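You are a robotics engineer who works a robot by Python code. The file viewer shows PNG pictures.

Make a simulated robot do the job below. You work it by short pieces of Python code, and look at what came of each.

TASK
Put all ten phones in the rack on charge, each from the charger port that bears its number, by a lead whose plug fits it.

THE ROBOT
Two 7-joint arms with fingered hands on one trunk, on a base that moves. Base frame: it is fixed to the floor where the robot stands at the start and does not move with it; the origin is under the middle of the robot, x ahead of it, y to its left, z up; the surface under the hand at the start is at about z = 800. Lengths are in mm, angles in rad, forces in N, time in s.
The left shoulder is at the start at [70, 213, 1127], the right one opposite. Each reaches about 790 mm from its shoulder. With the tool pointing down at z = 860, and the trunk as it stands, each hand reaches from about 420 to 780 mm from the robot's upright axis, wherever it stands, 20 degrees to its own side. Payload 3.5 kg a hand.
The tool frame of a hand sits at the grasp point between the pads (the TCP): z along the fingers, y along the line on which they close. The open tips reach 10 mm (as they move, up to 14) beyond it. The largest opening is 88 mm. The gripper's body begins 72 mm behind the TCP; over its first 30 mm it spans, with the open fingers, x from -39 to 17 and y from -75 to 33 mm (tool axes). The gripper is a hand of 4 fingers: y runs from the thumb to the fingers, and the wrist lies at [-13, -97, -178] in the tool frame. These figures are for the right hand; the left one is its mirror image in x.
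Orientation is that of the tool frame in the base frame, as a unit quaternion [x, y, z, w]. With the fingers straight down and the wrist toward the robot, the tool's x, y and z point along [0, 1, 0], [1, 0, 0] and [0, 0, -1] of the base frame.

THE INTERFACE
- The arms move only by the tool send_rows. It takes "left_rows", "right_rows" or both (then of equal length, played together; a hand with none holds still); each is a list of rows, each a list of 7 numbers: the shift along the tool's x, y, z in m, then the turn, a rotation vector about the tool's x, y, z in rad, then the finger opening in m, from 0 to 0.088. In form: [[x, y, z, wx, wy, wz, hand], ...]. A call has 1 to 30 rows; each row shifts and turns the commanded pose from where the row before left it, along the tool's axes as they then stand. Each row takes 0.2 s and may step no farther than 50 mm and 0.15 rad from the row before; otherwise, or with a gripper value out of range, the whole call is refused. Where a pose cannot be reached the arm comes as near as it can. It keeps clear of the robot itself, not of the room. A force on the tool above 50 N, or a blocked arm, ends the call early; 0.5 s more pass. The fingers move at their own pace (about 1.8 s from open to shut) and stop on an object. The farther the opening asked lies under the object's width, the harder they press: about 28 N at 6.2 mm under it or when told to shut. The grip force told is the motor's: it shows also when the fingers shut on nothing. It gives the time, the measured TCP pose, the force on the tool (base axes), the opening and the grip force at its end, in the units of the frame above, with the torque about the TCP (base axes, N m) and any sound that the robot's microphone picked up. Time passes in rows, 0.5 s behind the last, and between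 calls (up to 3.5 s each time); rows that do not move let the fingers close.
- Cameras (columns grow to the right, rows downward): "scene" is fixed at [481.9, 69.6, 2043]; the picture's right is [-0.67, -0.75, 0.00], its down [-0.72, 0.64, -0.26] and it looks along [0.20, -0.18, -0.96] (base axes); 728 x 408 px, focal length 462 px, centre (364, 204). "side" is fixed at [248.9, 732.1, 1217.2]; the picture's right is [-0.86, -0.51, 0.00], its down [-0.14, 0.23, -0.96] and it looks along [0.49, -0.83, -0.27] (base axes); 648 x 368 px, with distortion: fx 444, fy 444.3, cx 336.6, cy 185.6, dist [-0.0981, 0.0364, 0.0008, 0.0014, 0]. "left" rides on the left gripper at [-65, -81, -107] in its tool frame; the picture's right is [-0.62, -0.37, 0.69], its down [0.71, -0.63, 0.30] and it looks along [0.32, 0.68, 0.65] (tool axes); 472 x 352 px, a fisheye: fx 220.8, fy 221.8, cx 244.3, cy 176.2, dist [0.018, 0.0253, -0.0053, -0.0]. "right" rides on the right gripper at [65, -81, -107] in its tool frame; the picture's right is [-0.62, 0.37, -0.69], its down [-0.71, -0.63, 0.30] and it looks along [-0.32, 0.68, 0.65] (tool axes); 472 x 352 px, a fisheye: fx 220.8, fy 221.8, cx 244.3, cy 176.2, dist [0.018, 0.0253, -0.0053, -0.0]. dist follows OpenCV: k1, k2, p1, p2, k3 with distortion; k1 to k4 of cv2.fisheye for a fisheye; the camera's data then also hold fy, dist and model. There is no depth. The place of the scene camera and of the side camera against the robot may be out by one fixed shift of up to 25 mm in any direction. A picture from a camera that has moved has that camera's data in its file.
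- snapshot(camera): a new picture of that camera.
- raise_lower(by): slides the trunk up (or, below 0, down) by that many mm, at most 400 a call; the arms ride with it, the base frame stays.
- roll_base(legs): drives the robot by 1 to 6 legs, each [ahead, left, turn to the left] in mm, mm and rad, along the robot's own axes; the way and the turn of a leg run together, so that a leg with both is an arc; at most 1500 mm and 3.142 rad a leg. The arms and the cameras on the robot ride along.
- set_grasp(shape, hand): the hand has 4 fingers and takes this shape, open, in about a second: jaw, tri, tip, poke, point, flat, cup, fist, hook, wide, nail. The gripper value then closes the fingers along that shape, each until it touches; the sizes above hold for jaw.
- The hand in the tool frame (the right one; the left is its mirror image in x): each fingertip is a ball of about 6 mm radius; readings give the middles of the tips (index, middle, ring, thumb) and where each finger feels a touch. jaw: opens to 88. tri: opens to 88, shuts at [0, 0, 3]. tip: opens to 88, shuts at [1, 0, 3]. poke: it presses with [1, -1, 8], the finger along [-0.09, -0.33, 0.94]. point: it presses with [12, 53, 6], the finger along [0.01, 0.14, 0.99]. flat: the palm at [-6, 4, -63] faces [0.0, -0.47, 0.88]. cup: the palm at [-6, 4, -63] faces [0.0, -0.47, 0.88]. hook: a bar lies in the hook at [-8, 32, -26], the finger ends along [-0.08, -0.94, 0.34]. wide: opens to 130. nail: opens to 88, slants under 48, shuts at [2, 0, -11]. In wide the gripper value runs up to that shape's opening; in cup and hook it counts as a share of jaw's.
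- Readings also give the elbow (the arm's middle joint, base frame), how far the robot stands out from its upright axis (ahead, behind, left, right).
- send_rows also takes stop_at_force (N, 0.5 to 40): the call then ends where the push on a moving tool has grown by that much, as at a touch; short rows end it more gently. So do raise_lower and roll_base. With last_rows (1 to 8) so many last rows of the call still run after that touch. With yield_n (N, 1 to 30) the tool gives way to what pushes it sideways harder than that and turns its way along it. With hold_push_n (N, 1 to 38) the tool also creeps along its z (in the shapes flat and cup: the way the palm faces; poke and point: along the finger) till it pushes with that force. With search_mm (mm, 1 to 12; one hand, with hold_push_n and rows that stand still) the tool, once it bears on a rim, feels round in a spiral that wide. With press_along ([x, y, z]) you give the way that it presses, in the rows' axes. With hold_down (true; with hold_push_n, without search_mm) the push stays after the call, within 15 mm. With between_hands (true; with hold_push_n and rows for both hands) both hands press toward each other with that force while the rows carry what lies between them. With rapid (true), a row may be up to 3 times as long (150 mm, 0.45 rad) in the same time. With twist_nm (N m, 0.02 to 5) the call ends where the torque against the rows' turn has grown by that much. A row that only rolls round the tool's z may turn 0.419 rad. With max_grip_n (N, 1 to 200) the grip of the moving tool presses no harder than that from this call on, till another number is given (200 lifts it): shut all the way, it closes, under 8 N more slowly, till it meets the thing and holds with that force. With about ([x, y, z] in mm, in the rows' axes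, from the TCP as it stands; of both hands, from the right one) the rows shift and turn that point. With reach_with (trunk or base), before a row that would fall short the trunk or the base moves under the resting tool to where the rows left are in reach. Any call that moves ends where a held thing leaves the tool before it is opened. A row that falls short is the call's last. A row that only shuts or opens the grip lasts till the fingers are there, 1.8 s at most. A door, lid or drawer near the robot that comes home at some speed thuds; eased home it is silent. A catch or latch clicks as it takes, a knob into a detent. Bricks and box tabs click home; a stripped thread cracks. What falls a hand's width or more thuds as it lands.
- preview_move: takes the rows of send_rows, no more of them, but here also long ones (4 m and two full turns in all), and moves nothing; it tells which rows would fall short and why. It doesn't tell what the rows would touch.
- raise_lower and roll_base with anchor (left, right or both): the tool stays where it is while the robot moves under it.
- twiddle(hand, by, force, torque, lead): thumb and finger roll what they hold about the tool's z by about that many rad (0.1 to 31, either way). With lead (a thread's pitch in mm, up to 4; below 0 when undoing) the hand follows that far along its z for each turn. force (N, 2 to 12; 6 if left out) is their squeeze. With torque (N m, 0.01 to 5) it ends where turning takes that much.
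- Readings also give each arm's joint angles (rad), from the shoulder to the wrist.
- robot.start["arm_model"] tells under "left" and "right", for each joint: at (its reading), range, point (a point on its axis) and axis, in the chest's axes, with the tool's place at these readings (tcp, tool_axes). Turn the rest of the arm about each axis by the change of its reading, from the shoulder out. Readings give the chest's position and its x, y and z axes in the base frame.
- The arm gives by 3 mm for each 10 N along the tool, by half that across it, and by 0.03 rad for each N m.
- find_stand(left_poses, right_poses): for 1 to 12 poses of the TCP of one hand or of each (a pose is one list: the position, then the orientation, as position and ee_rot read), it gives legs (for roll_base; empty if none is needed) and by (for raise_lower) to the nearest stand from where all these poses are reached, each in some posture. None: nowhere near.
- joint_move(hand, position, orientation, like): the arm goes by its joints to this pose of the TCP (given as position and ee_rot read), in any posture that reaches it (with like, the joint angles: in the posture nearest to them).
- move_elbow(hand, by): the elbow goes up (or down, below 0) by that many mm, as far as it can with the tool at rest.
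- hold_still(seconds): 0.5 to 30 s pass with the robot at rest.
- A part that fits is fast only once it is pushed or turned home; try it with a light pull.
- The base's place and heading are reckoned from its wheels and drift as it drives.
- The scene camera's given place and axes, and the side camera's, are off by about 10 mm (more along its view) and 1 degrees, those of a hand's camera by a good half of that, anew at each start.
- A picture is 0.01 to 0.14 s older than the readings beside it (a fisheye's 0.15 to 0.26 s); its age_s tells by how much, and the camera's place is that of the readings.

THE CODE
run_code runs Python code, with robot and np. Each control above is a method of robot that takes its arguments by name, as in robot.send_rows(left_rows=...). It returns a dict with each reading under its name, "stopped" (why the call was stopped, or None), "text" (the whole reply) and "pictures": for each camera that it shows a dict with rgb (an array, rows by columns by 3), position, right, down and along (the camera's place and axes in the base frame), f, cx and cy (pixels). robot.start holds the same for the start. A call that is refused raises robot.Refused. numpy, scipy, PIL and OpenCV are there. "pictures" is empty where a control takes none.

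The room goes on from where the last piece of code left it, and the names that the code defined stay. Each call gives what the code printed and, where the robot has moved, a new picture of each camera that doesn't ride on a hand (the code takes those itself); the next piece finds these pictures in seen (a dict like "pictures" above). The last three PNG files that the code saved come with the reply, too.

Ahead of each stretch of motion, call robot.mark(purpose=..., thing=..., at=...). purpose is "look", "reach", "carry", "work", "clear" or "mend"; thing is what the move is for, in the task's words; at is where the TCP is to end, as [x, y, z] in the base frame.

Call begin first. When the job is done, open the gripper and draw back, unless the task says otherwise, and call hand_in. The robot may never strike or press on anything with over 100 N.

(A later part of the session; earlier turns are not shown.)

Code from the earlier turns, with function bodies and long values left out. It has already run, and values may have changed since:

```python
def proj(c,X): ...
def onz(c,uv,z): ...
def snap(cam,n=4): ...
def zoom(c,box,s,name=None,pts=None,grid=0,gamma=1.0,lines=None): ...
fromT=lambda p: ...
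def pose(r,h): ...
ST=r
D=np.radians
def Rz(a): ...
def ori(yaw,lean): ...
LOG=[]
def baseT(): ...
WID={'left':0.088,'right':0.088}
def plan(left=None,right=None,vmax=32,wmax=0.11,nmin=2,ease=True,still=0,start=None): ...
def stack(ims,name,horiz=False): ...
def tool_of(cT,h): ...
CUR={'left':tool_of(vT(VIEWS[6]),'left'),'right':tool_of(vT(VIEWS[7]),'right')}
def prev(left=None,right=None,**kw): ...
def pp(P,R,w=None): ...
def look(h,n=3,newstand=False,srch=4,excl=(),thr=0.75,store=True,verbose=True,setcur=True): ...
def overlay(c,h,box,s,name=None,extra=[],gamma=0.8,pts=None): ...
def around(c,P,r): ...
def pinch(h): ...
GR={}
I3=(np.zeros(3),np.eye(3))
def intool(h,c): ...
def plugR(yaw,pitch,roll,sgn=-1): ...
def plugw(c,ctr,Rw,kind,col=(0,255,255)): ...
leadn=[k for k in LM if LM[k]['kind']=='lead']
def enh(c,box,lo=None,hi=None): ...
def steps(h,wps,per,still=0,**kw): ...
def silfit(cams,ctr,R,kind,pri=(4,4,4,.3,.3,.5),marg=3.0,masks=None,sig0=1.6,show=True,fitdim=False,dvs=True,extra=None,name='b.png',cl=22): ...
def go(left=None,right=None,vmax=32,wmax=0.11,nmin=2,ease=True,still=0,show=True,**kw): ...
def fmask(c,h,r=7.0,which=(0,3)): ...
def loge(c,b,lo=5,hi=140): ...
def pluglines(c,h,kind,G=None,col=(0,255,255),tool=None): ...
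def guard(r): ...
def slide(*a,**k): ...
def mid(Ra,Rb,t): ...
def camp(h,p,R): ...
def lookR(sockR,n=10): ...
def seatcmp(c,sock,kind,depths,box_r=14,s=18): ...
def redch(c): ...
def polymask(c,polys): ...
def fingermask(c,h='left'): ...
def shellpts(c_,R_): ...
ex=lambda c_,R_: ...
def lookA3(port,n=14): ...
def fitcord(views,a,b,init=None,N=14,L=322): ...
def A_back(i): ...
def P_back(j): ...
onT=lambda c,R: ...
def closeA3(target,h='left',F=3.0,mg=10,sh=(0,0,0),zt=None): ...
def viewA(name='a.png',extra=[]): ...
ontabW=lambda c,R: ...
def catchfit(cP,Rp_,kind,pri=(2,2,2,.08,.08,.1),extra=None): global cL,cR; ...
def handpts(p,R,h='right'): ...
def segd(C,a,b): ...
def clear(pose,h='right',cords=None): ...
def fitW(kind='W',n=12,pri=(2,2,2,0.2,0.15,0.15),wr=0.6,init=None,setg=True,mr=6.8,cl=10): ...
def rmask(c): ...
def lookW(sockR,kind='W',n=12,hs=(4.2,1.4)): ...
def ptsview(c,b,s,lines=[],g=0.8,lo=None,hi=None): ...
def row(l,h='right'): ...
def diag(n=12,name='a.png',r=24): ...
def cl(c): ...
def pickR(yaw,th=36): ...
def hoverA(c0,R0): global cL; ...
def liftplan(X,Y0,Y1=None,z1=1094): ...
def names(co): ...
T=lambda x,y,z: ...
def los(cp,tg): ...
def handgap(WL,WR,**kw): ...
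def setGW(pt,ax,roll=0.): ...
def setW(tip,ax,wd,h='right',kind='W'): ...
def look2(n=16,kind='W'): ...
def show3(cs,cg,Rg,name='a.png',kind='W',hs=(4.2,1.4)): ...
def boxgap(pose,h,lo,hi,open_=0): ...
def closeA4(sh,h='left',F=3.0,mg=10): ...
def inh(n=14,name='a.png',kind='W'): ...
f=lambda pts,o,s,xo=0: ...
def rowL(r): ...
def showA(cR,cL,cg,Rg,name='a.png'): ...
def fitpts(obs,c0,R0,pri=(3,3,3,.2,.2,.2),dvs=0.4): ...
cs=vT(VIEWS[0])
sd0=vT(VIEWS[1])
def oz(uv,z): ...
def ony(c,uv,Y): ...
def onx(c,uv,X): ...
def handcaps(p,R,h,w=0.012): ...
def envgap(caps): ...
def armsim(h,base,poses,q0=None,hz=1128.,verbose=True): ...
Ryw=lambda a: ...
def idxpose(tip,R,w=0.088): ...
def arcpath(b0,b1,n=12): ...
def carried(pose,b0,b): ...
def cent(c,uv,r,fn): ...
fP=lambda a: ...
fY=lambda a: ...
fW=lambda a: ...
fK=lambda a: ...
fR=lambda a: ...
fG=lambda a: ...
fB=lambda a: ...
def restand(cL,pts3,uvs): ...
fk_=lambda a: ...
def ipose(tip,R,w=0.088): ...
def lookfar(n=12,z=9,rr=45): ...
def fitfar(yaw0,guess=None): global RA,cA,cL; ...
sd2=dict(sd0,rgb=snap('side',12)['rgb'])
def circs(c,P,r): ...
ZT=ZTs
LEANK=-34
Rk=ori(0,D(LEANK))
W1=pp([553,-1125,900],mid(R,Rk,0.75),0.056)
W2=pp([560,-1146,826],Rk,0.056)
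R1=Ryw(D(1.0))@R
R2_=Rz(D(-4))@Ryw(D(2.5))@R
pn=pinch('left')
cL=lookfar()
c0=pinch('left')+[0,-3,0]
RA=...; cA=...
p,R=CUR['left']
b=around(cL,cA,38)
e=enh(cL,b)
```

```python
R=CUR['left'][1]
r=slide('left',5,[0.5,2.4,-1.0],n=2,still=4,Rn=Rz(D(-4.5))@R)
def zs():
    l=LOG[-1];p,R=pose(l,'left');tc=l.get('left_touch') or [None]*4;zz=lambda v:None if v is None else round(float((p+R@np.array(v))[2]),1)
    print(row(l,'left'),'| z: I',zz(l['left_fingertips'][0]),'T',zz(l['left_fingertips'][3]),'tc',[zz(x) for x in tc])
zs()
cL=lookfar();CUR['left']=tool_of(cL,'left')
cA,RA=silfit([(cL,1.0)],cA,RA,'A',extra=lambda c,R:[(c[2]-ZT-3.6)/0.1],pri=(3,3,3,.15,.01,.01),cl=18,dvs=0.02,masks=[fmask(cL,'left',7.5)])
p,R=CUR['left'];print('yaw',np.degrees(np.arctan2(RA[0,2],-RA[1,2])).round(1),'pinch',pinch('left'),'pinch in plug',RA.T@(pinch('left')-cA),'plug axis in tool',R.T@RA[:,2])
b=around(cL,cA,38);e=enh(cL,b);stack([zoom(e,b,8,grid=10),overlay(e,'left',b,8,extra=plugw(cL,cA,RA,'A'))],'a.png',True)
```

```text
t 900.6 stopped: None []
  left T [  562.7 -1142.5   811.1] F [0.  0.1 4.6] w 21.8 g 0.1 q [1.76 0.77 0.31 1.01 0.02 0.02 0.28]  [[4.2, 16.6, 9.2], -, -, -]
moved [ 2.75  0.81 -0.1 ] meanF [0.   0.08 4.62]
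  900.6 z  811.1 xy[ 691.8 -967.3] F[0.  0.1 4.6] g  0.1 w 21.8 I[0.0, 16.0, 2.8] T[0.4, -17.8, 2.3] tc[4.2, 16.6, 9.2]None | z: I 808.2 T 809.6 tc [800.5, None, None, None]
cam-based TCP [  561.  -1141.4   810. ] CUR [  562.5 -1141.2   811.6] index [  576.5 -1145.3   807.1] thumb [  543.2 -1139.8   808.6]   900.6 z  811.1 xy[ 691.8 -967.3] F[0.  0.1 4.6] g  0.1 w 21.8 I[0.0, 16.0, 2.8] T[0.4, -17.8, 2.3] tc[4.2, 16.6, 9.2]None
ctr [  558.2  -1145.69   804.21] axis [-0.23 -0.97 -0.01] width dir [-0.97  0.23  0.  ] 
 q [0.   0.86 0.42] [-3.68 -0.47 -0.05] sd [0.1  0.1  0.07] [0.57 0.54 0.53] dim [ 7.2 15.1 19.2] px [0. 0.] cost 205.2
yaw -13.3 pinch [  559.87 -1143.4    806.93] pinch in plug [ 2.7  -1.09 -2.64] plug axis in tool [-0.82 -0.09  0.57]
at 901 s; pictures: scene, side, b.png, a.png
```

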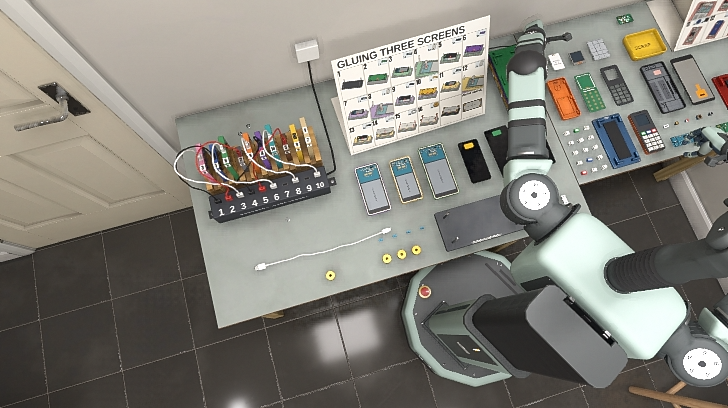

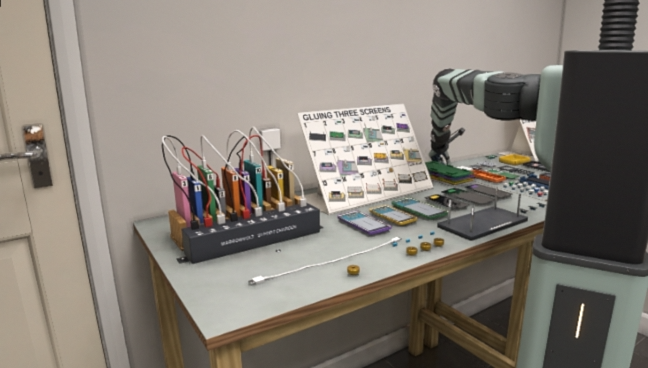

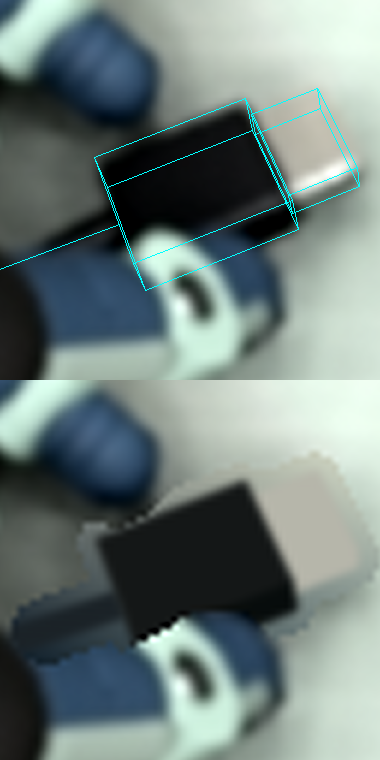

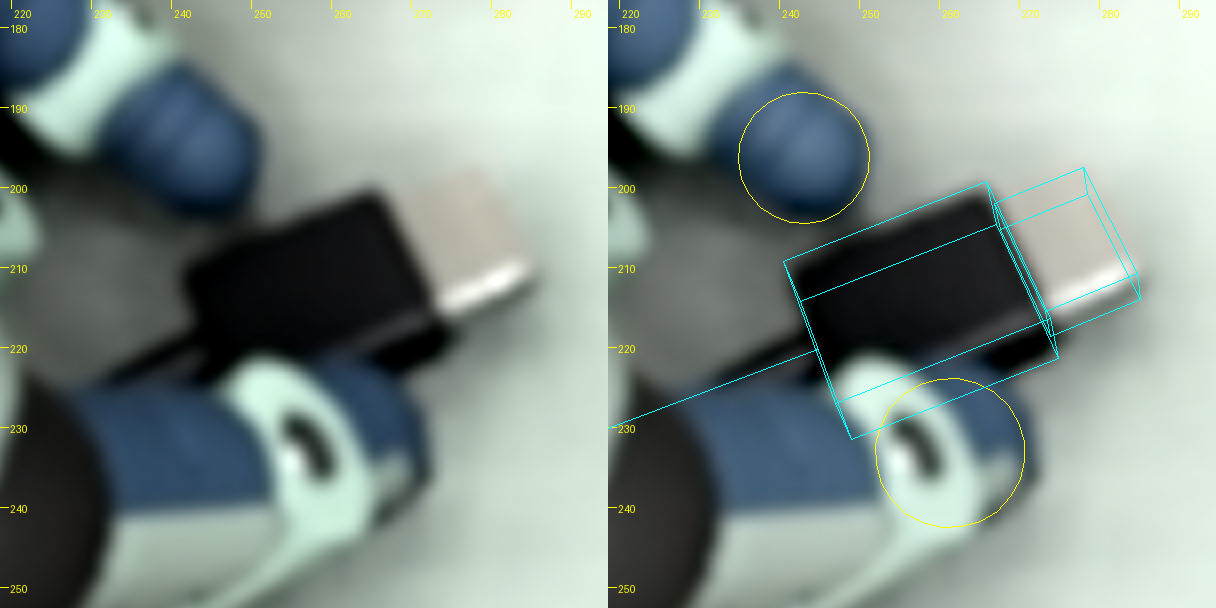

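```python
LEANK=-45;XW=612.
R3_=Rz(D(-8))@Ryw(D(0.8))@ori(0,D(LEANK));pn=pinch('left')
P_=pp(pn+[-4.5,1.2,0],R3_,0.021);print(envgap(handcaps(P_[0],P_[1],'left',0.021)));armsim('left',baseT(),[P_])
R=CUR['left'][1]
r=steps('left',[pp(pn+[-1,0.3,5.5],mid(R,R3_,0.3)),pp(pn+[-4.5,1.2,4.0],R3_)],[1,2])
r=slide('left',6,[0,0,-1.5],n=1,still=4);zs()
cL=lookfar();CUR['left']=tool_of(cL,'left')
cA,RA=silfit([(cL,1.0)],cA+[-2,0,0],RA,'A',extra=lambda c,R:[(c[2]-ZT-3.6)/0.1],pri=(3,3,3,.15,.01,.01),cl=18,dvs=0.02,masks=[fmask(cL,'left',7.5)])
p,R=CUR['left'];print('yaw',np.degrees(np.arctan2(RA[0,2],-RA[1,2])).round(1),'pinch',pinch('left'),'pinch in plug',RA.T@(pinch('left')-cA),'plug axis in tool',R.T@RA[:,2])
b=around(cL,cA,38);e=enh(cL,b);stack([zoom(e,b,8,grid=10),overlay(e,'left',b,8,extra=plugw(cL,cA,RA,'A'))],'a.png',True)
```

```text
{'wall': (11, 13), 'fr': (1, 14), 'sign': 78, 'tab': 22, 'low': 6}
q [ 1.68  0.86  0.37  1.05 -0.18  0.14  0.28] err 0.0 mg 1.01 sign 23 wall 83 zlow 879 elbow [ 328. -836. 1124.] wrist [ 481. -993.  928.] reach 538
t 901.7 stopped None [] cmd [-4.51  1.77  3.56] read [-5.22  4.56 -1.5 ] F [0.08 1.52 0.4 ] g 0.1 left_touch: [[3.9, 17.0, 9.3], -, -, -]
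t 903.2 stopped: None []
  left T [  558.1 -1138.4   811.3] F [0.7 1.1 5.6] w 19.1 g 0.1 q [ 1.7   0.87  0.36  1.07 -0.19  0.14  0.28]  [[3.9, 15.9, 10.0], -, -, -]
moved [ 0.6  -0.47  1.7 ] meanF [0.72 1.08 5.64]
  903.2 z  811.3 xy[ 689.7 -961.5] F[0.7 1.1 5.6] g  0.1 w 19.1 I[-1.6, 14.7, 3.9] T[0.4, -17.8, 2.3] tc[3.9, 15.9, 10.0]None | z: I 809.4 T 809.7 tc [801.2, None, None, None]
cam-based TCP [  555.7 -1137.7   809.1] CUR [  557.1 -1140.1   815.3] index [  569.7 -1143.6   807.3] thumb [  537.8 -1136.6   807.5]   903.2 z  811.3 xy[ 689.7 -961.5] F[0.7 1.1 5.6] g  0.1 w 19.1 I[-1.6, 14.7, 3.9] T[0.4, -17.8, 2.3] tc[3.9, 15.9, 10.0]None
ctr [  555.24 -1146.03   804.18] axis [-0.19 -0.98 -0.01] width dir [-0.98  0.19  0.01] 
 q [-0.02  0.86  0.54] [ 2.32 -0.16 -0.16] sd [0.1  0.12 0.07] [0.64 0.53 0.55] dim [ 7.2  15.09 19.2 ] px [-0. -0.] cost 194.2
yaw -11.0 pinch [  554.56 -1140.28   806.46] pinch in plug [ 2.2   1.77 -5.54] plug axis in tool [-0.7  -0.05  0.72]
at 903 s; pictures: scene, side, b.png, a.png
```

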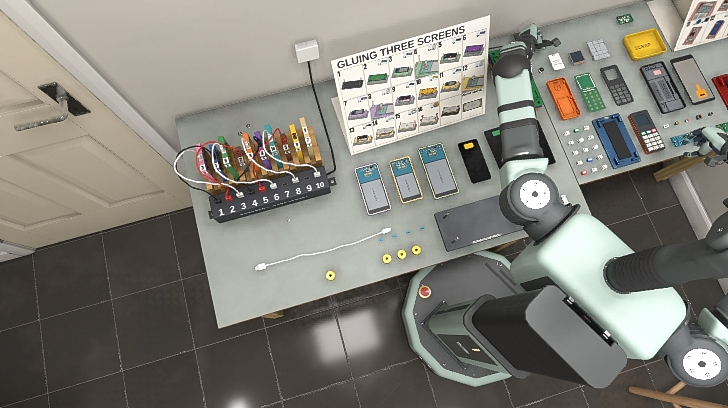

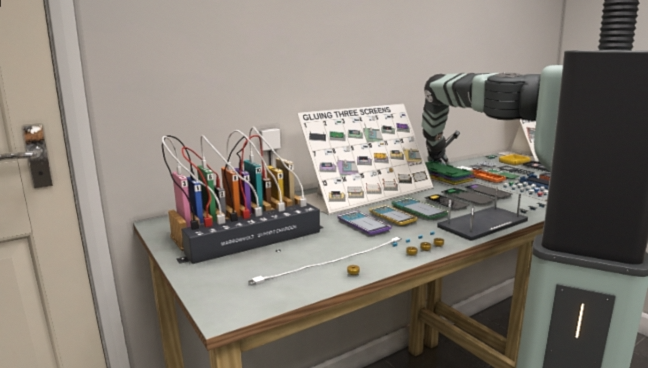

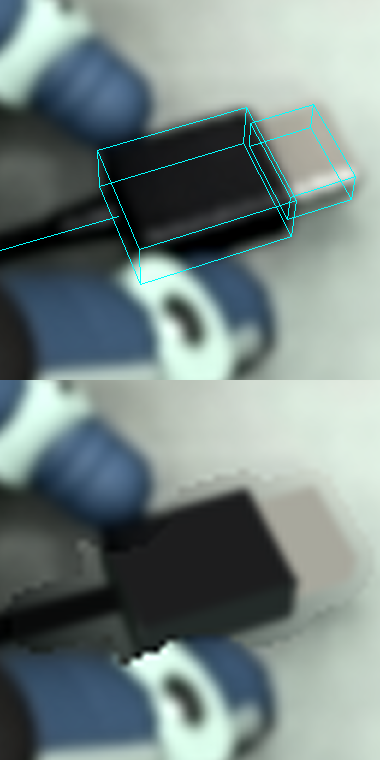

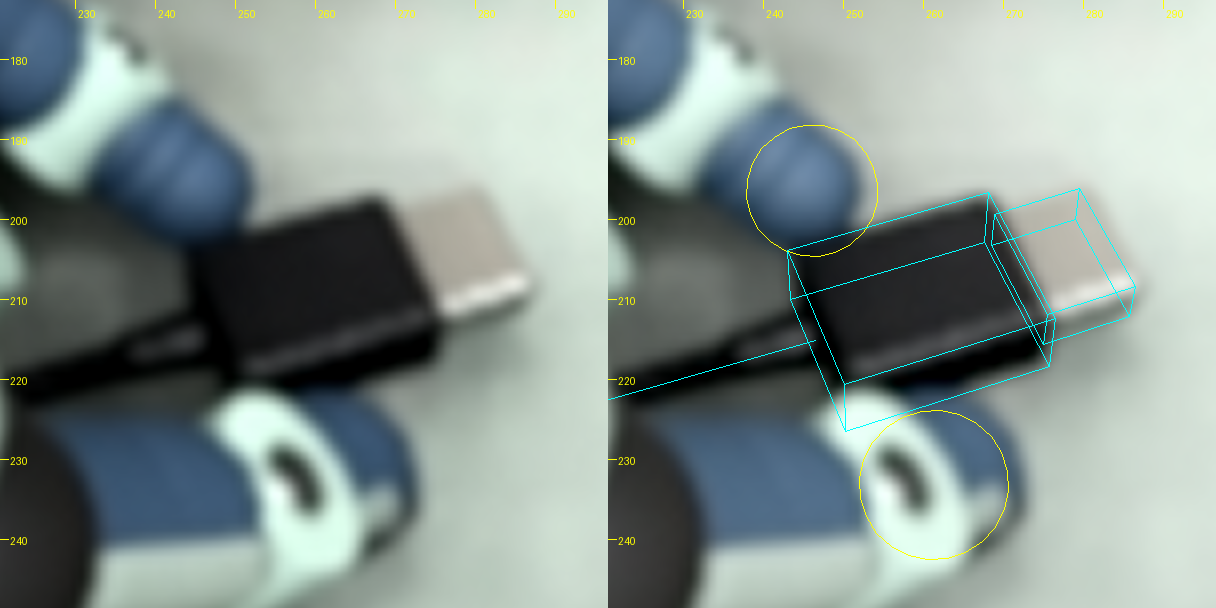

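```python
closeA4([0.7,-1.8,0],F=6.0,mg=7);zs()
ct0=intool('left',snap('left',12))
p,R=CUR['left']
robot.mark(purpose='carry',thing='black lead for phone 9, out from behind the sign',at=fromT([522,-1075,1178]).tolist())
r=guard(steps('left',[(p+[0,0,8],R),(p+[0,0,22],R)],[1,2],still=2,max_grip_n=7));zs()
ct1=intool('left',snap('left',12))
b=(232,180,297,240);stack([zoom(enh(c,b),b,9,grid=10) for c in (ct0,ct1)],'a.png',True)
```

```text
t 904.7 stopped: None []
  left T [  559.8 -1138.7   809.4] F [1.1 2.3 6.5] w 13.9 g 6.7 q [ 1.69  0.86  0.36  1.05 -0.19  0.14  0.28]  [[1.8, 10.2, 6.9], -, -, [2.1, -11.0, 6.1]]
moved [ 1.67 -0.34 -1.9 ] [[-1.1, 11.7, 3.2], [6.8, -3.2, -39.7], [21.1, -6.2, -46.7], [-0.1, -13.2, 1.2]]
  904.7 z  809.4 xy[ 691.  -962.6] F[1.1 2.3 6.5] g  6.7 w 13.9 I[-1.1, 11.7, 3.2] T[-0.1, -13.2, 1.2] tc[1.8, 10.2, 6.9][2.1, -11.0, 6.1] | z: I 807.7 T 808.8 tc [803.1, None, None, 803.8]
t 906.4 stopped None [] cmd [ 0.  0. 22.] read [-2.14 -1.51 18.9 ] F [-0.07  0.01 -0.08] g 3.0 left_touch: [[-0.1, 7.9, 3.7], -, -, [0.3, -8.3, 3.3]]
  906.4 z  828.3 xy[ 688.4 -962.9] F[-0.1  0.  -0.1] g  3.0 w 13.5 I[0.6, 12.2, 2.4] T[-0.1, -13.2, 1.2] tc[-0.1, 7.9, 3.7][0.3, -8.3, 3.3] | z: I 826.0 T 827.8 tc [825.6, None, None, 825.9]
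at 906 s; pictures: scene, side, a.png
```

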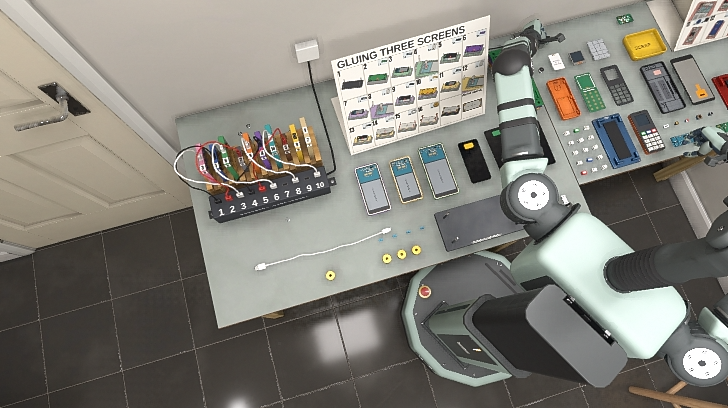

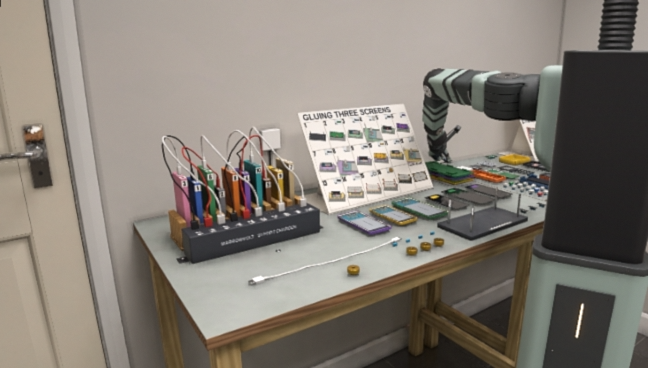

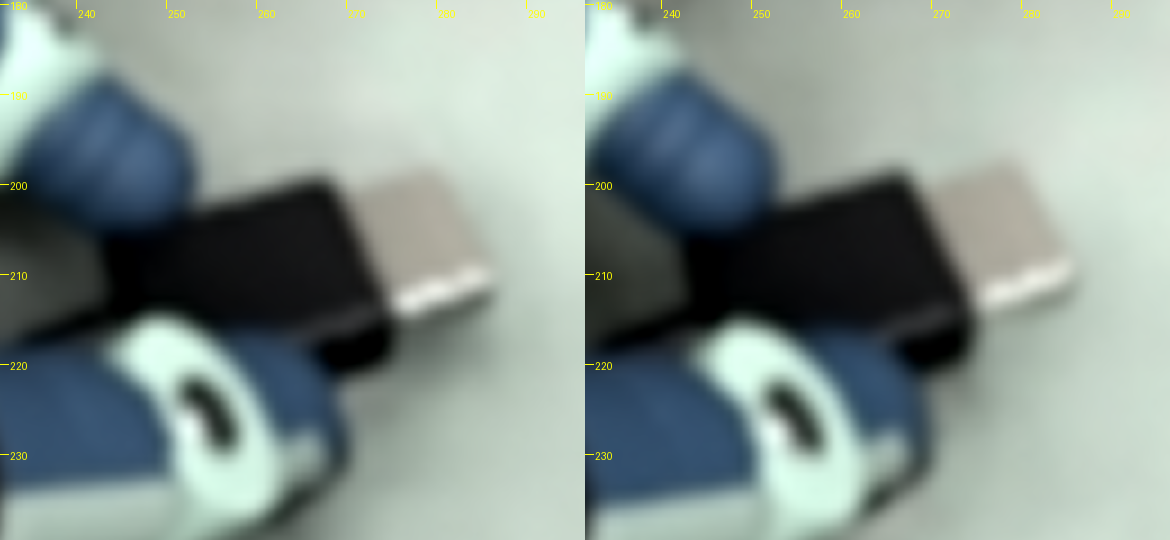

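```python
ct2=intool('left',snap('left',20))
R_=Ryw(D(-45))
obs=[(ct2,(-3.6,7.55,9.6),(266.3,197.7),.5),(ct2,(-3.6,-7.55,9.6),(274.3,213.2),.6),(ct2,(3.6,-7.55,9.6),(274.2,218.8),.6),(ct2,(-2.25,6,18.1),(278.8,196.6),.6),(ct2,(-2.25,-6,18.1),(286.3,209),.6),(ct2,(-3.6,7.55,-9.6),(242,204.7),1.0)]
o2,R2_=fitpts(obs,np.array([-1.8,-0.3,8.0]),R_,pri=(2,0.4,2,.08,.05,.08),dvs=0.1);print(o2,R2_)
print('tips in plug',[(R2_.T@(np.array(t)-o2)).round(1) for t in (ST['left_fingertips'][0],ST['left_fingertips'][3])])
GR['left']=(o2,R2_)
b=(232,180,297,240);stack([zoom(enh(ct1,b),b,9,grid=10),zoom(enh(ct2,b),b,9,grid=10),zoom(enh(ct2,b),b,9,lines=pluglines(ct2,'left','A',tool=I3))],'a.png',True)
p=pinch('left');print(p)
WL=[pp([553,-1130,900],ori(D(-12),D(-36))),pp([548,-1105,1010],ori(D(-22),D(-20))),pp([540,-1085,1110],ori(D(-38),D(-8))),pp([520,-1070,1185],ori(D(-60),D(-2)))]
o,q=armsim('left',baseT(),WL)
for P_ in WL: print(envgap(handcaps(P_[0],P_[1],'left',0.012)))
prev(left=WL)
```

```text
res [ 0.9 -0.7  1.1 -0.1  0.7  0.8 -0.6  0.3 -1.7 -0.1 -0.8  0.2] dv [-0. -0.]
[-1.97 -0.25  7.43] [[ 0.7  -0.04 -0.72]
 [-0.02  1.   -0.07]
 [ 0.72  0.06  0.69]]
tips in plug [array([-2.1, 12. , -6.2]), array([ -2.9, -13.4,  -4.8])]
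[  556.22 -1140.62   826.56]
q [2.12 0.87 0.2  1.26 0.08 0.01 0.13] err 0.0 mg 0.85 sign 61 wall 80 zlow 991 elbow [ 323. -812. 1206.] wrist [ 483. -996. 1039.] reach 510
q [ 2.45  0.72  0.04  1.24  0.32 -0.32 -0.08] err 0.0 mg 0.52 sign 124 wall 77 zlow 1076 elbow [ 290. -811. 1282.] wrist [  487. -1000.  1176.] reach 510
q [ 2.58  0.59 -0.05  1.08  0.36 -0.68 -0.39] err 0.0 mg 0.39 sign 209 wall 76 zlow 1076 elbow [ 260. -816. 1320.] wrist [ 488. -996. 1288.] reach 531
q [ 2.64  0.56 -0.06  0.91  0.31 -1.   -0.74] err 0.0 mg 0.33 sign 272 wall 75 zlow 1076 elbow [ 250. -811. 1333.] wrist [ 488. -977. 1366.] reach 552
{'wall': (10, 13), 'fr': (85, 10), 'sign': 81, 'tab': 119, 'low': 102}
{'wall': (11, 13), 'fr': (174, 0), 'sign': 128, 'tab': 235, 'low': 214}
{'wall': (20, 13), 'fr': (267, 0), 'sign': 187, 'tab': 338, 'low': 315}
{'wall': (44, 13), 'fr': (340, 0), 'sign': 213, 'tab': 414, 'low': 390}
15 ['every row is in reach']
at 906 s; pictures: scene, side, a.png
```

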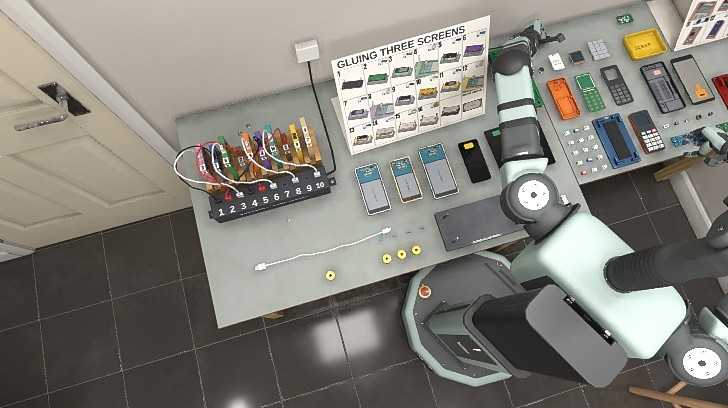

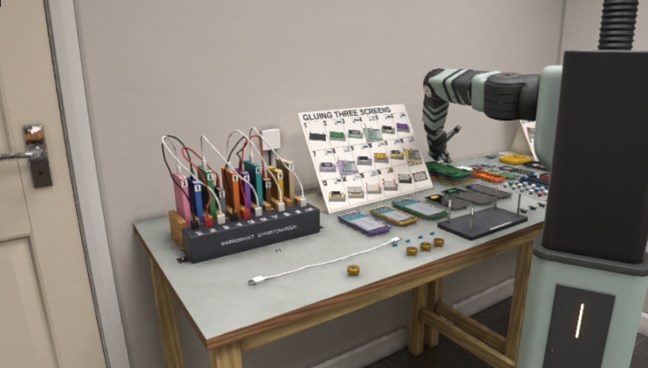

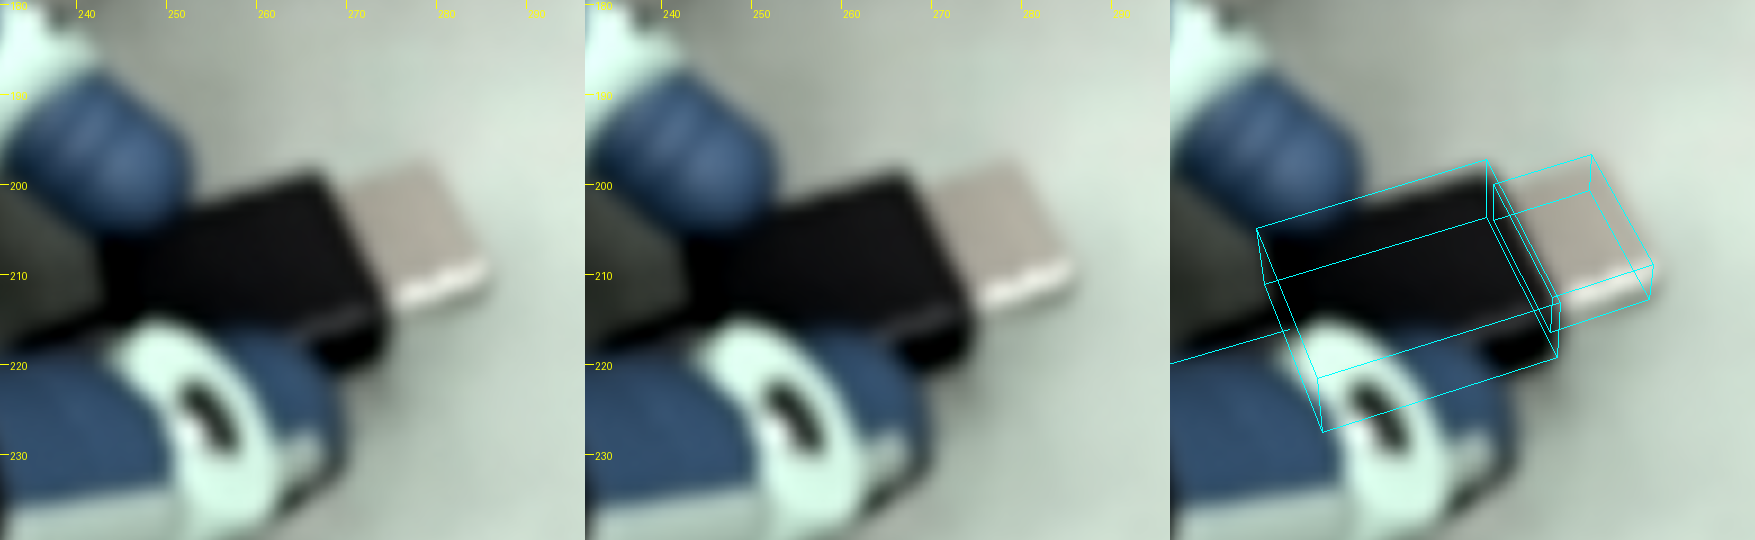

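```python
WL[0]=pp([551,-1130,900],ori(D(-12),D(-36)));WL[1]=pp([545,-1105,1010],ori(D(-22),D(-20)))
r=guard(go(left=WL,vmax=25,max_grip_n=8))
print(row(LOG[-1],'left'))
cL=look('left',12,excl=leadn,verbose=False,store=False,setcur=False);ct3=intool('left',cL['v']['c'])
b=(232,180,297,240);stack([zoom(enh(ct2,b),b,9,grid=10),zoom(enh(ct3,b),b,9,grid=10),zoom(enh(ct3,b),b,9,lines=pluglines(ct3,'left','A',tool=I3))],'a.png',True)
sd2=dict(sd0,rgb=snap('side',8)['rgb'])
stack([zoom(cL,(0,0,472,352),2.2,grid=50),zoom(sd2,(380,10,520,204),4,grid=20)],'b.png',True)
```

```text
pose from readings left [ 18.45 -15.14 -57.67]
t 909.8 stopped: stopped in row 15 (left hand): the held thing left the tool; the commanded pose is now the measured one ['heard: thud']
  left T [  539.2 -1087.8  1130.2] F [-0.1  0.6  0.8] w 1.1 g 0.1 q [ 2.6   0.55 -0.13  1.06  0.25 -0.76 -0.37] 
Traceback (most recent call last):
  File "code540", line 2, in <module>
    r=guard(go(left=WL,vmax=25,max_grip_n=8))
  File "code154", line 3, in guard
    if r['stopped'] and 'left the tool' in r['stopped']: raise Stopped(r['stopped'])
                                                         ^^^^^^^^^^^^^^^^^^^^^^^^^^^
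Stopped: stopped in row 15 (left hand): the held thing left the tool; the commanded pose is now the measured one
at 910 s; pictures: scene, side
```

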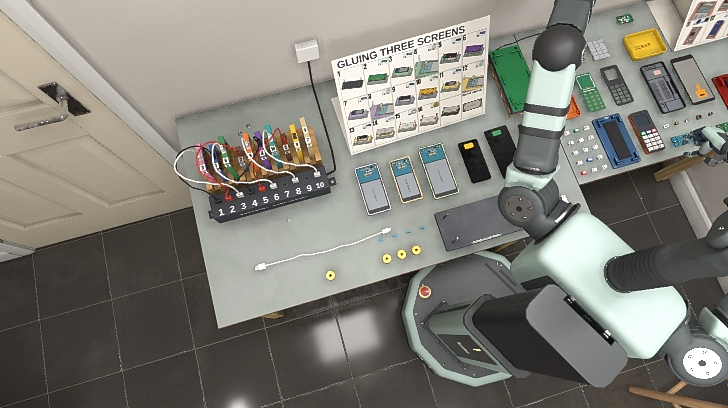

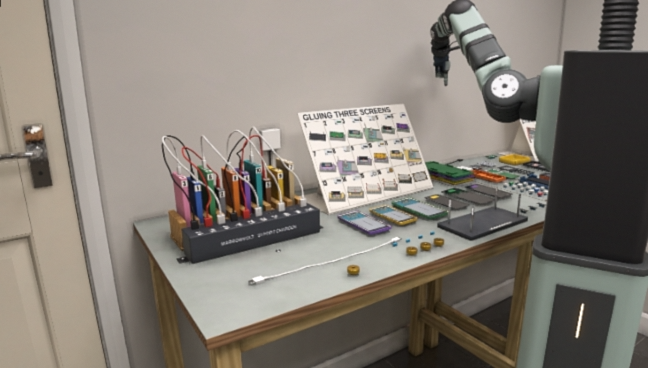

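```python
cL=lookfar(16);CUR['left']=tool_of(cL,'left')
stack([zoom(cL,(0,0,472,352),3,grid=50)],'b.png',True)
cs2=dict(cs,rgb=snap('scene',12)['rgb']);sd2=dict(sd0,rgb=snap('side',12)['rgb'])
stack([zoom(cs2,(470,10,600,125),6,grid=10),zoom(sd2,(410,130,525,200),8,grid=10)],'a.png',True)
print(ST['text'][-700:])
```

```text
cam-based TCP [  538.6 -1087.2  1127.8] CUR [  538.9 -1085.7  1131.1] index [  542.9 -1092.7  1123.5] thumb [  532.9 -1082.6  1126.3]   909.8 z 1130.2 xy[ 697.3 -908.1] F[-0.1  0.6  0.8] g  0.1 w  1.1 I[-0.7, 6.9, 4.4] T[-0.2, -7.3, 1.6] tcNoneNone
th: 21.5
right_grip_force: 0.0
right_shape: tip
right_fingertips: [[0.3, 16.3, 4.0], [-7.0, -2.3, -39.6], [-20.6, -6.1, -46.9], [0.1, -17.3, 3.4]]
right_joint angles: [2.117, 0.026, 0.38, 1.347, -0.155, -0.344, -0.485]
right_elbow: [-9.5, -632.4, 1260.8]
left joints allow a turn about the tool's z of: [0.698, -1.222]
trunk travel left (down, up): [-692.0, 148.0]
robot x, y, heading: [211.0, -303.1, -1.599]
stands out: [652.0, 265.0, 559.0, 271.0]
chest position: [210.7, -306.8, 1129.1]
chest axes: [[-0.0275, -0.9996, -0.0043], [0.9996, -0.0274, -0.0015], [0.0014, -0.0043, 1.0]]
heard: thud
stopped in row 15 (left hand): the held thing left the tool; the commanded pose is now the measured one
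at 910 s; pictures: b.png, a.png
```

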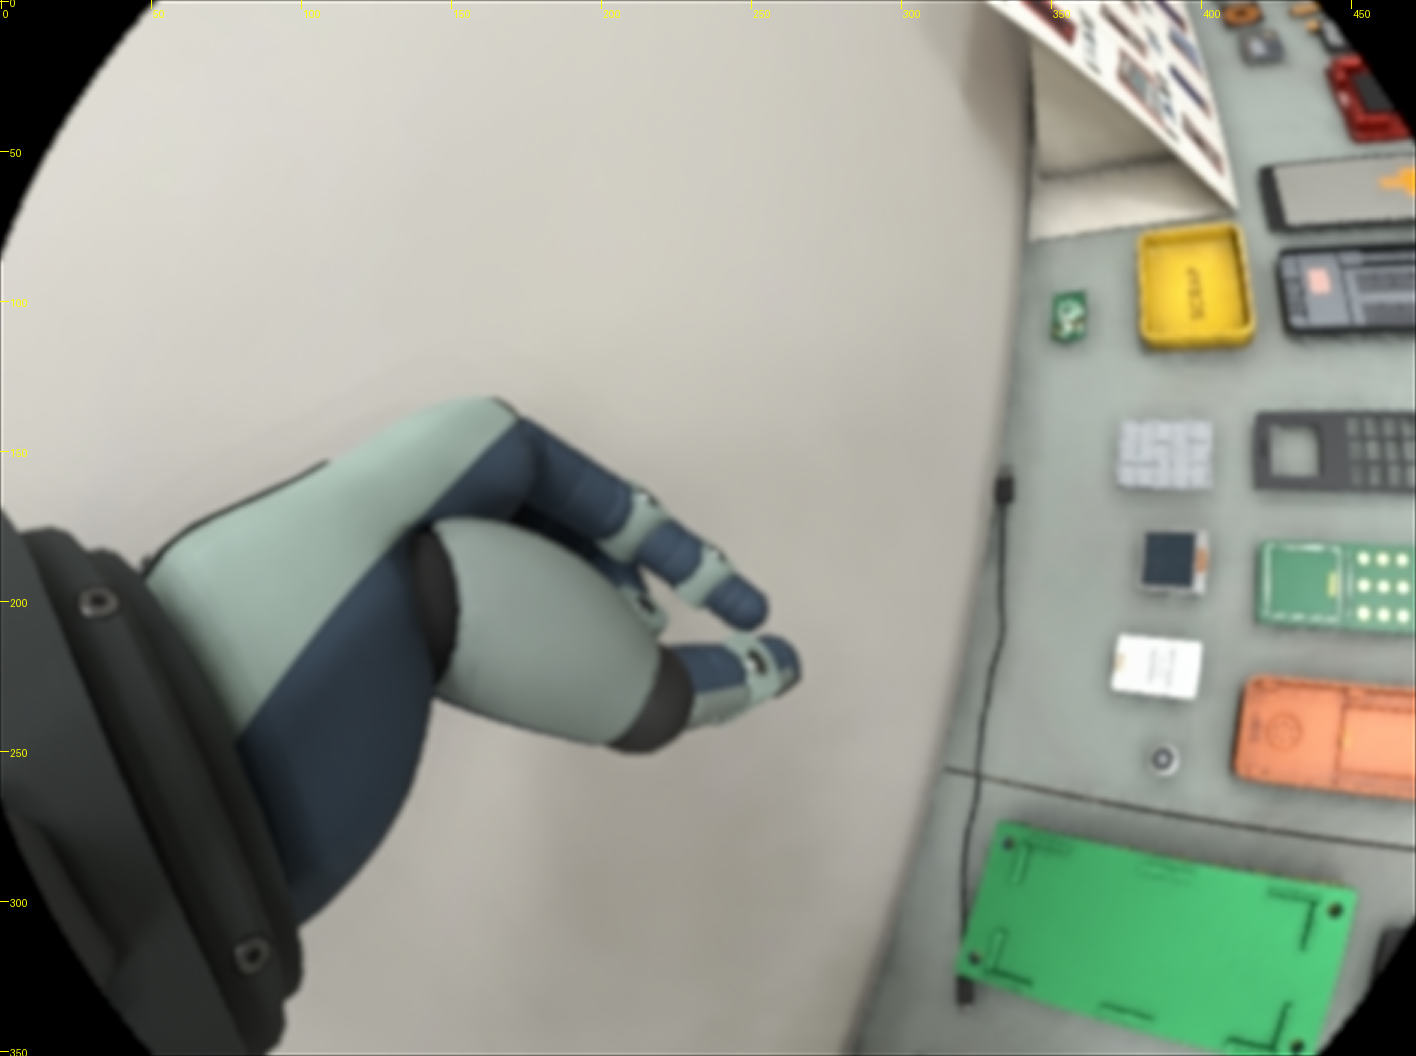

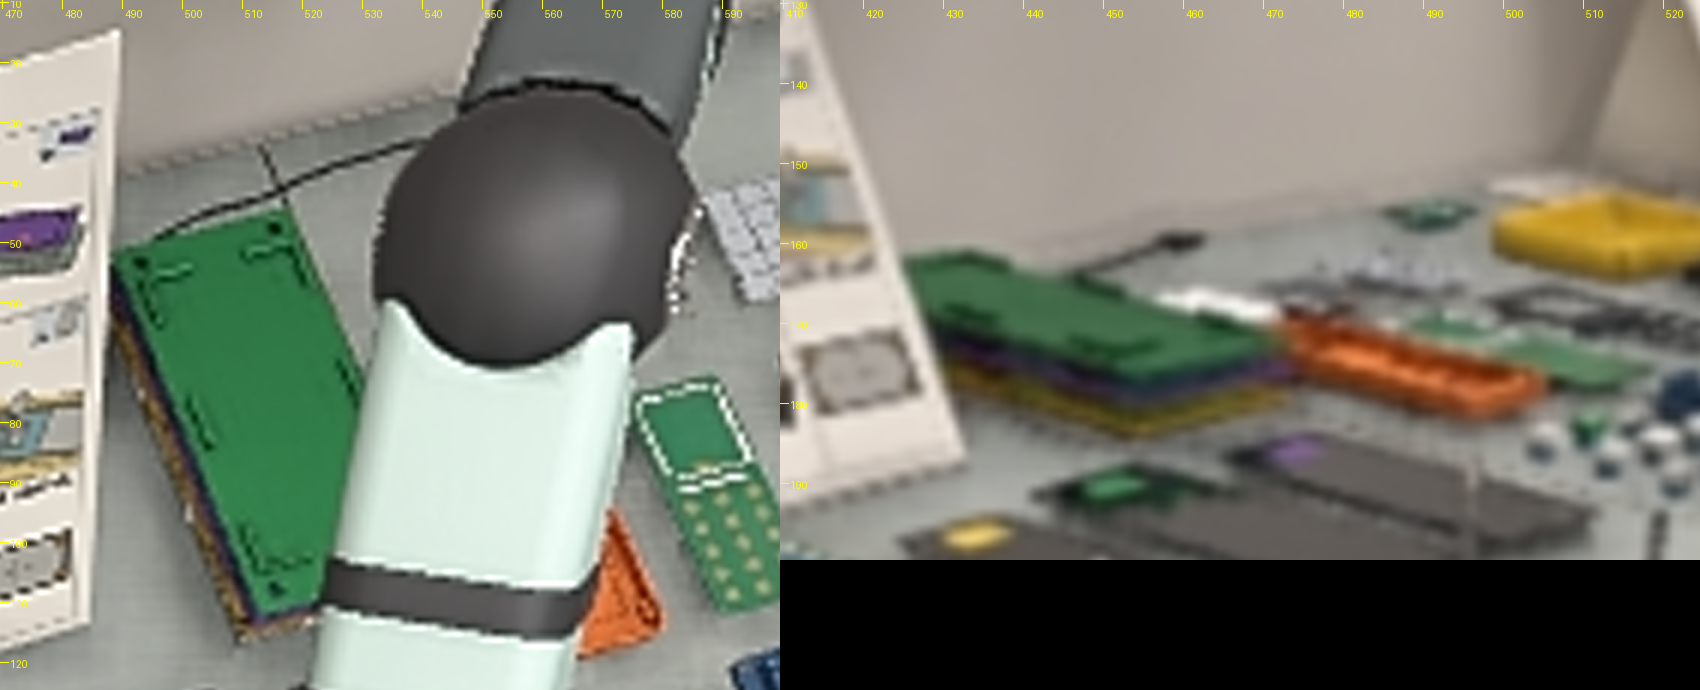

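```python
print('RL',np.ravel(onz(cL,(318,325.5),835)).round(),'RR',np.ravel(onz(cL,(333.5,273),835)).round(),'FR',np.ravel(onz(cL,(452.5,296),835)).round(),'A',np.ravel(onz(cL,(334.5,163),805)).round(),'P',np.ravel(onz(cL,(321.3,329.5),805)).round(),'edge',np.ravel(onz(cL,(314.5,256),800.6)).round())
print('cord',[np.ravel(onz(cL,uv,802.5)).round() for uv in [(333,190),(333,212),(328,236),(325,260),(321.5,285),(321,310)]])
b=(295,295,350,350);e=loge(cL,b,15,200);stack([zoom(e,b,14,grid=5,gamma=1)],'a.png',True)
b=(315,140,355,185);e=loge(cL,b,15,200);stack([zoom(e,b,14,grid=5,gamma=1)],'b.png',True)
```

```text
RL [ 554. -945.  835.] RR [  553. -1046.   835.] FR [  345. -1044.   835.] A [  605. -1274.   805.] P [ 553. -930.  805.] edge [  611. -1068.   801.]
cord [array([  600., -1212.,   802.]), array([  591., -1164.,   802.]), array([  591., -1114.,   802.]), array([  586., -1065.,   802.]), array([  580., -1015.,   802.]), array([ 567., -967.,  802.])]
at 910 s; pictures: a.png, b.png
```

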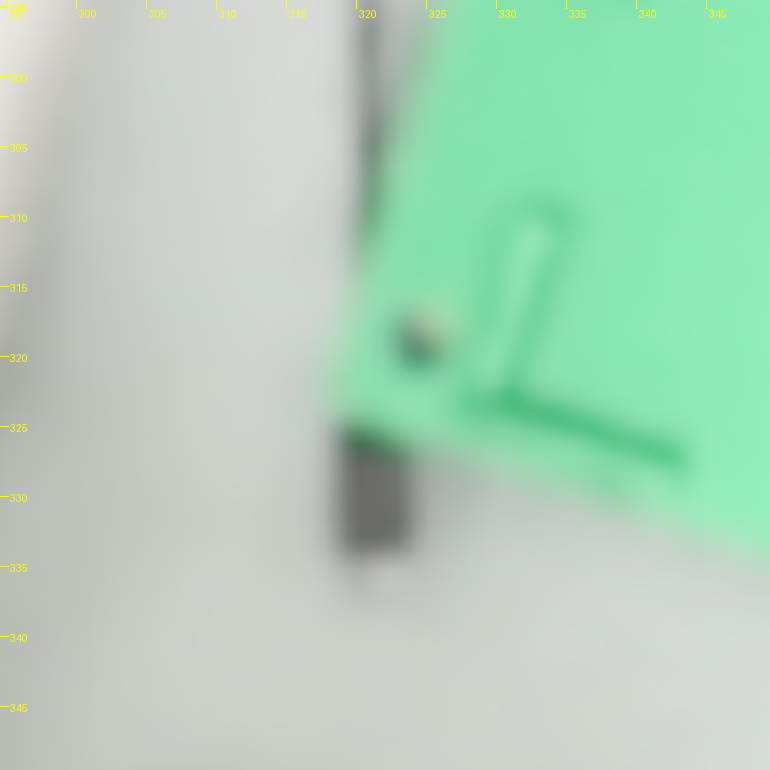

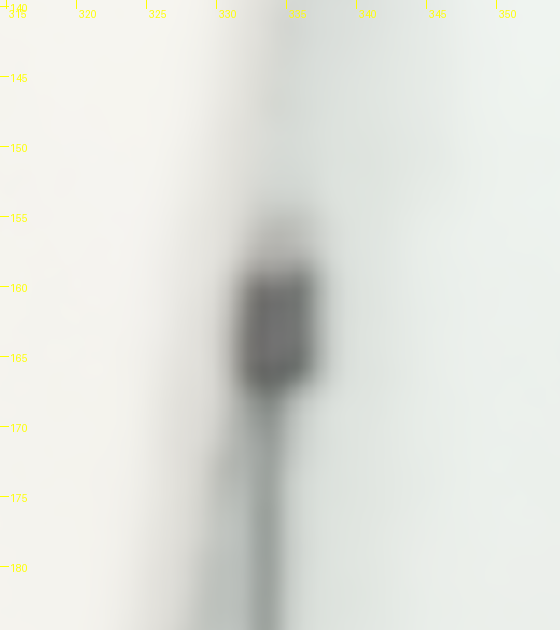

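```python
print(set(l['left_shape'] for l in LOG),set(l['right_shape'] for l in LOG))
a_,b_=np.ravel(onz(cL,(321.2,325.5),806)),np.ravel(onz(cL,(321.2,334.2),806));d_=(b_-a_)/np.linalg.norm(b_-a_);print(a_,b_,d_,np.degrees(np.arctan2(-d_[0],d_[1])))
cP=b_-d_*9.65;cP[2]=ZT+3.5;print('P centre',cP)
XW=616.;FRlo,FRhi=np.array([345,-1046,800.]),np.array([554,-945,837.])
for yw in (-8,0,8):
  for ln in (6,12,18,24):
    Rk=Rz(D(yw))@ori(0,D(ln));P_=pp([555,-924,808],Rk,0.018);o,_=armsim('left',baseT(),[P_],np.array([2,0.9,0.2,1.2,0.4,-0.2,0.2]),verbose=False)
    H=handcaps(P_[0],P_[1],'left',0.018);print(yw,ln,envgap(H),'thumb only',envgap(H[:2]*2)['fr'],'arm sign',o[0,2].round(),'err',o[0,0].round(),'mg',o[0,1].round(2))
for l in LOG:
    if l['right_grip_force']>2 and l['right_position'][2]<822 and l.get('right_touch'): print(row(l,'right'),pose(l,'right')[1][2].round(2))
```

```text
{'tip'} {'tip', 'tri'}
[ 555.88 -938.19  806.  ] [ 550.38 -921.54  806.  ] [-0.31  0.95  0.  ] 18.279771528491292
P centre [ 553.41 -930.7   804.1 ]
-8 6 {'wall': (22, 5), 'fr': (12, 1), 'sign': 0, 'tab': 38, 'low': 13} thumb only (12, 1) arm sign -2.0 err 0.0 mg 0.78
-8 12 {'wall': (23, 5), 'fr': (10, 1), 'sign': 17, 'tab': 37, 'low': 13} thumb only (10, 1) arm sign 15.0 err 0.0 mg 0.85
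-8 18 {'wall': (24, 5), 'fr': (6, 2), 'sign': 33, 'tab': 36, 'low': 13} thumb only (6, 1) arm sign 33.0 err 0.0 mg 0.81
-8 24 {'wall': (24, 5), 'fr': (2, 2), 'sign': 48, 'tab': 35, 'low': 12} thumb only (3, 1) arm sign 50.0 err 0.0 mg 0.76
0 6 {'wall': (21, 5), 'fr': (9, 1), 'sign': 12, 'tab': 38, 'low': 13} thumb only (9, 1) arm sign 10.0 err 0.0 mg 0.83
0 12 {'wall': (21, 5), 'fr': (6, 1), 'sign': 28, 'tab': 37, 'low': 13} thumb only (6, 1) arm sign 28.0 err 0.0 mg 0.78
0 18 {'wall': (21, 5), 'fr': (2, 1), 'sign': 44, 'tab': 36, 'low': 13} thumb only (2, 1) arm sign 45.0 err 0.0 mg 0.73
0 24 {'wall': (21, 5), 'fr': (0, 1), 'sign': 58, 'tab': 35, 'low': 12} thumb only (0, 1) arm sign 63.0 err 0.0 mg 0.68
8 6 {'wall': (20, 5), 'fr': (5, 1), 'sign': 22, 'tab': 38, 'low': 13} thumb only (5, 1) arm sign 22.0 err 0.0 mg 0.75
8 12 {'wall': (19, 5), 'fr': (2, 1), 'sign': 38, 'tab': 37, 'low': 13} thumb only (2, 1) arm sign 40.0 err 0.0 mg 0.7
8 18 {'wall': (18, 5), 'fr': (-1, 1), 'sign': 54, 'tab': 36, 'low': 13} thumb only (-1, 1) arm sign 57.0 err 0.0 mg 0.65
8 24 {'wall': (18, 5), 'fr': (-4, 1), 'sign': 68, 'tab': 35, 'low': 12} thumb only (-4, 1) arm sign 75.0 err 0.0 mg 0.61
   32.0 z  809.1 xy[588.9 -92.2] F[ 0.3  0.4 -0.4] g  7.3 w 18.0 I[1.3, 10.2, 2.0] T[-0.7, -9.4, 1.0] tc[0.9, 7.2, 1.1][0.2, -5.7, 2.2] [-0.67  0.   -0.74]
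   32.7 z  809.6 xy[589.  -91.9] F[-0.2  0.3  0.3] g  3.0 w 11.6 I[-0.6, 10.8, 2.6] T[0.3, -10.6, 1.9] tc[1.1, 7.1, 3.1][-0.2, -5.0, 3.1] [-0.67  0.   -0.74]
   40.0 z  808.6 xy[585.  -88.2] F[ 0.4 -0.4  2. ] g  4.2 w  8.9 I[0.1, 11.2, 3.1] T[0.3, -9.9, 1.6] tc[0.9, 8.8, 6.2][-0.6, -4.5, 2.6] [-0.67 -0.   -0.74]
at 910 s; pictures: none, as the robot has not moved
```

```python
Rk=Rz(D(2))@Ryw(D(-0.5))@ori(0,D(13))
WL=[pp([549,-1000,980],ori(D(-15),D(8)),0.02),pp([556,-932,880],Rk,0.028),pp([557,-924,830],Rk,0.028)]
def pathchk(h,W,base=None,**kw):
    rows,trj=plan(**{h:W},start={k:(*CUR[k],WID[k]) for k in CUR},**kw);PS=[(trj[h][0][i],trj[h][1][i].as_matrix()) for i in range(len(trj[h][0]))]
    o,_=armsim(h,baseT() if base is None else base,PS,verbose=False);E=[envgap(handcaps(*P_,h,0.028)) for P_ in PS]
    res=dict(n=len(PS),err=o[:,0].max().round(1),mg=o[:,1].min().round(2),armsign=o[:,2].min().round(),wall=min(e['wall'][0] for e in E),fr=min(e['fr'][0] for e in E),sign=min(e['sign'] for e in E));print(res);return res
res=pathchk('left',WL)
if res['err']<2 and min(res['armsign'],res['sign'])>15 and res['wall']>10 and res['fr']>4:
    robot.mark(purpose='mend',thing='dropped black lead for phone 9, by its small plug',at=fromT(WL[-1][0]-[0,0,22]).tolist())
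    r=go(left=WL,still=1)
    cL=lookfar();CUR['left']=tool_of(cL,'left')
    print('RL',np.ravel(onz(cL,proj(cL,[554,-945,835])[0],835)))
    RP=plugR(D(18),0,0,1)
    b=(205,165,315,275);e=loge(cL,b,10,220);stack([zoom(e,b,8,grid=10,gamma=1),overlay(e,'left',b,8,extra=plugw(cL,cP,RP,'K')+[([*proj(cL,[[554,-980,835],[554,-945,835],[500,-945,835]])],(255,0,255))])],'a.png',True)
```

```text
{'n': 14, 'err': np.float64(0.0), 'mg': np.float64(0.37), 'armsign': np.float64(37.0), 'wall': 17, 'fr': 8, 'sign': 32}
t 912.8 stopped: None []
  left T [ 558.7 -927.1  832.5] F [0.2 0.3 0.4] w 27.8 g 0.0 q [ 2.11  0.58 -0.18  1.42  0.59 -0.04  0.23] 
cam-based TCP [ 558.8 -926.2  832.3] CUR [ 557.7 -924.8  833.7] index [ 579.1 -925.9  829.5] thumb [ 538.4 -925.9  830.3]   912.8 z  832.5 xy[ 791.3 -776.3] F[0.2 0.3 0.4] g  0.0 w 27.8 I[-0.9, 20.3, 2.8] T[0.5, -20.4, 1.9] tcNoneNone
RL [ 554. -945.  835.]
at 913 s; pictures: scene, side, a.png
```

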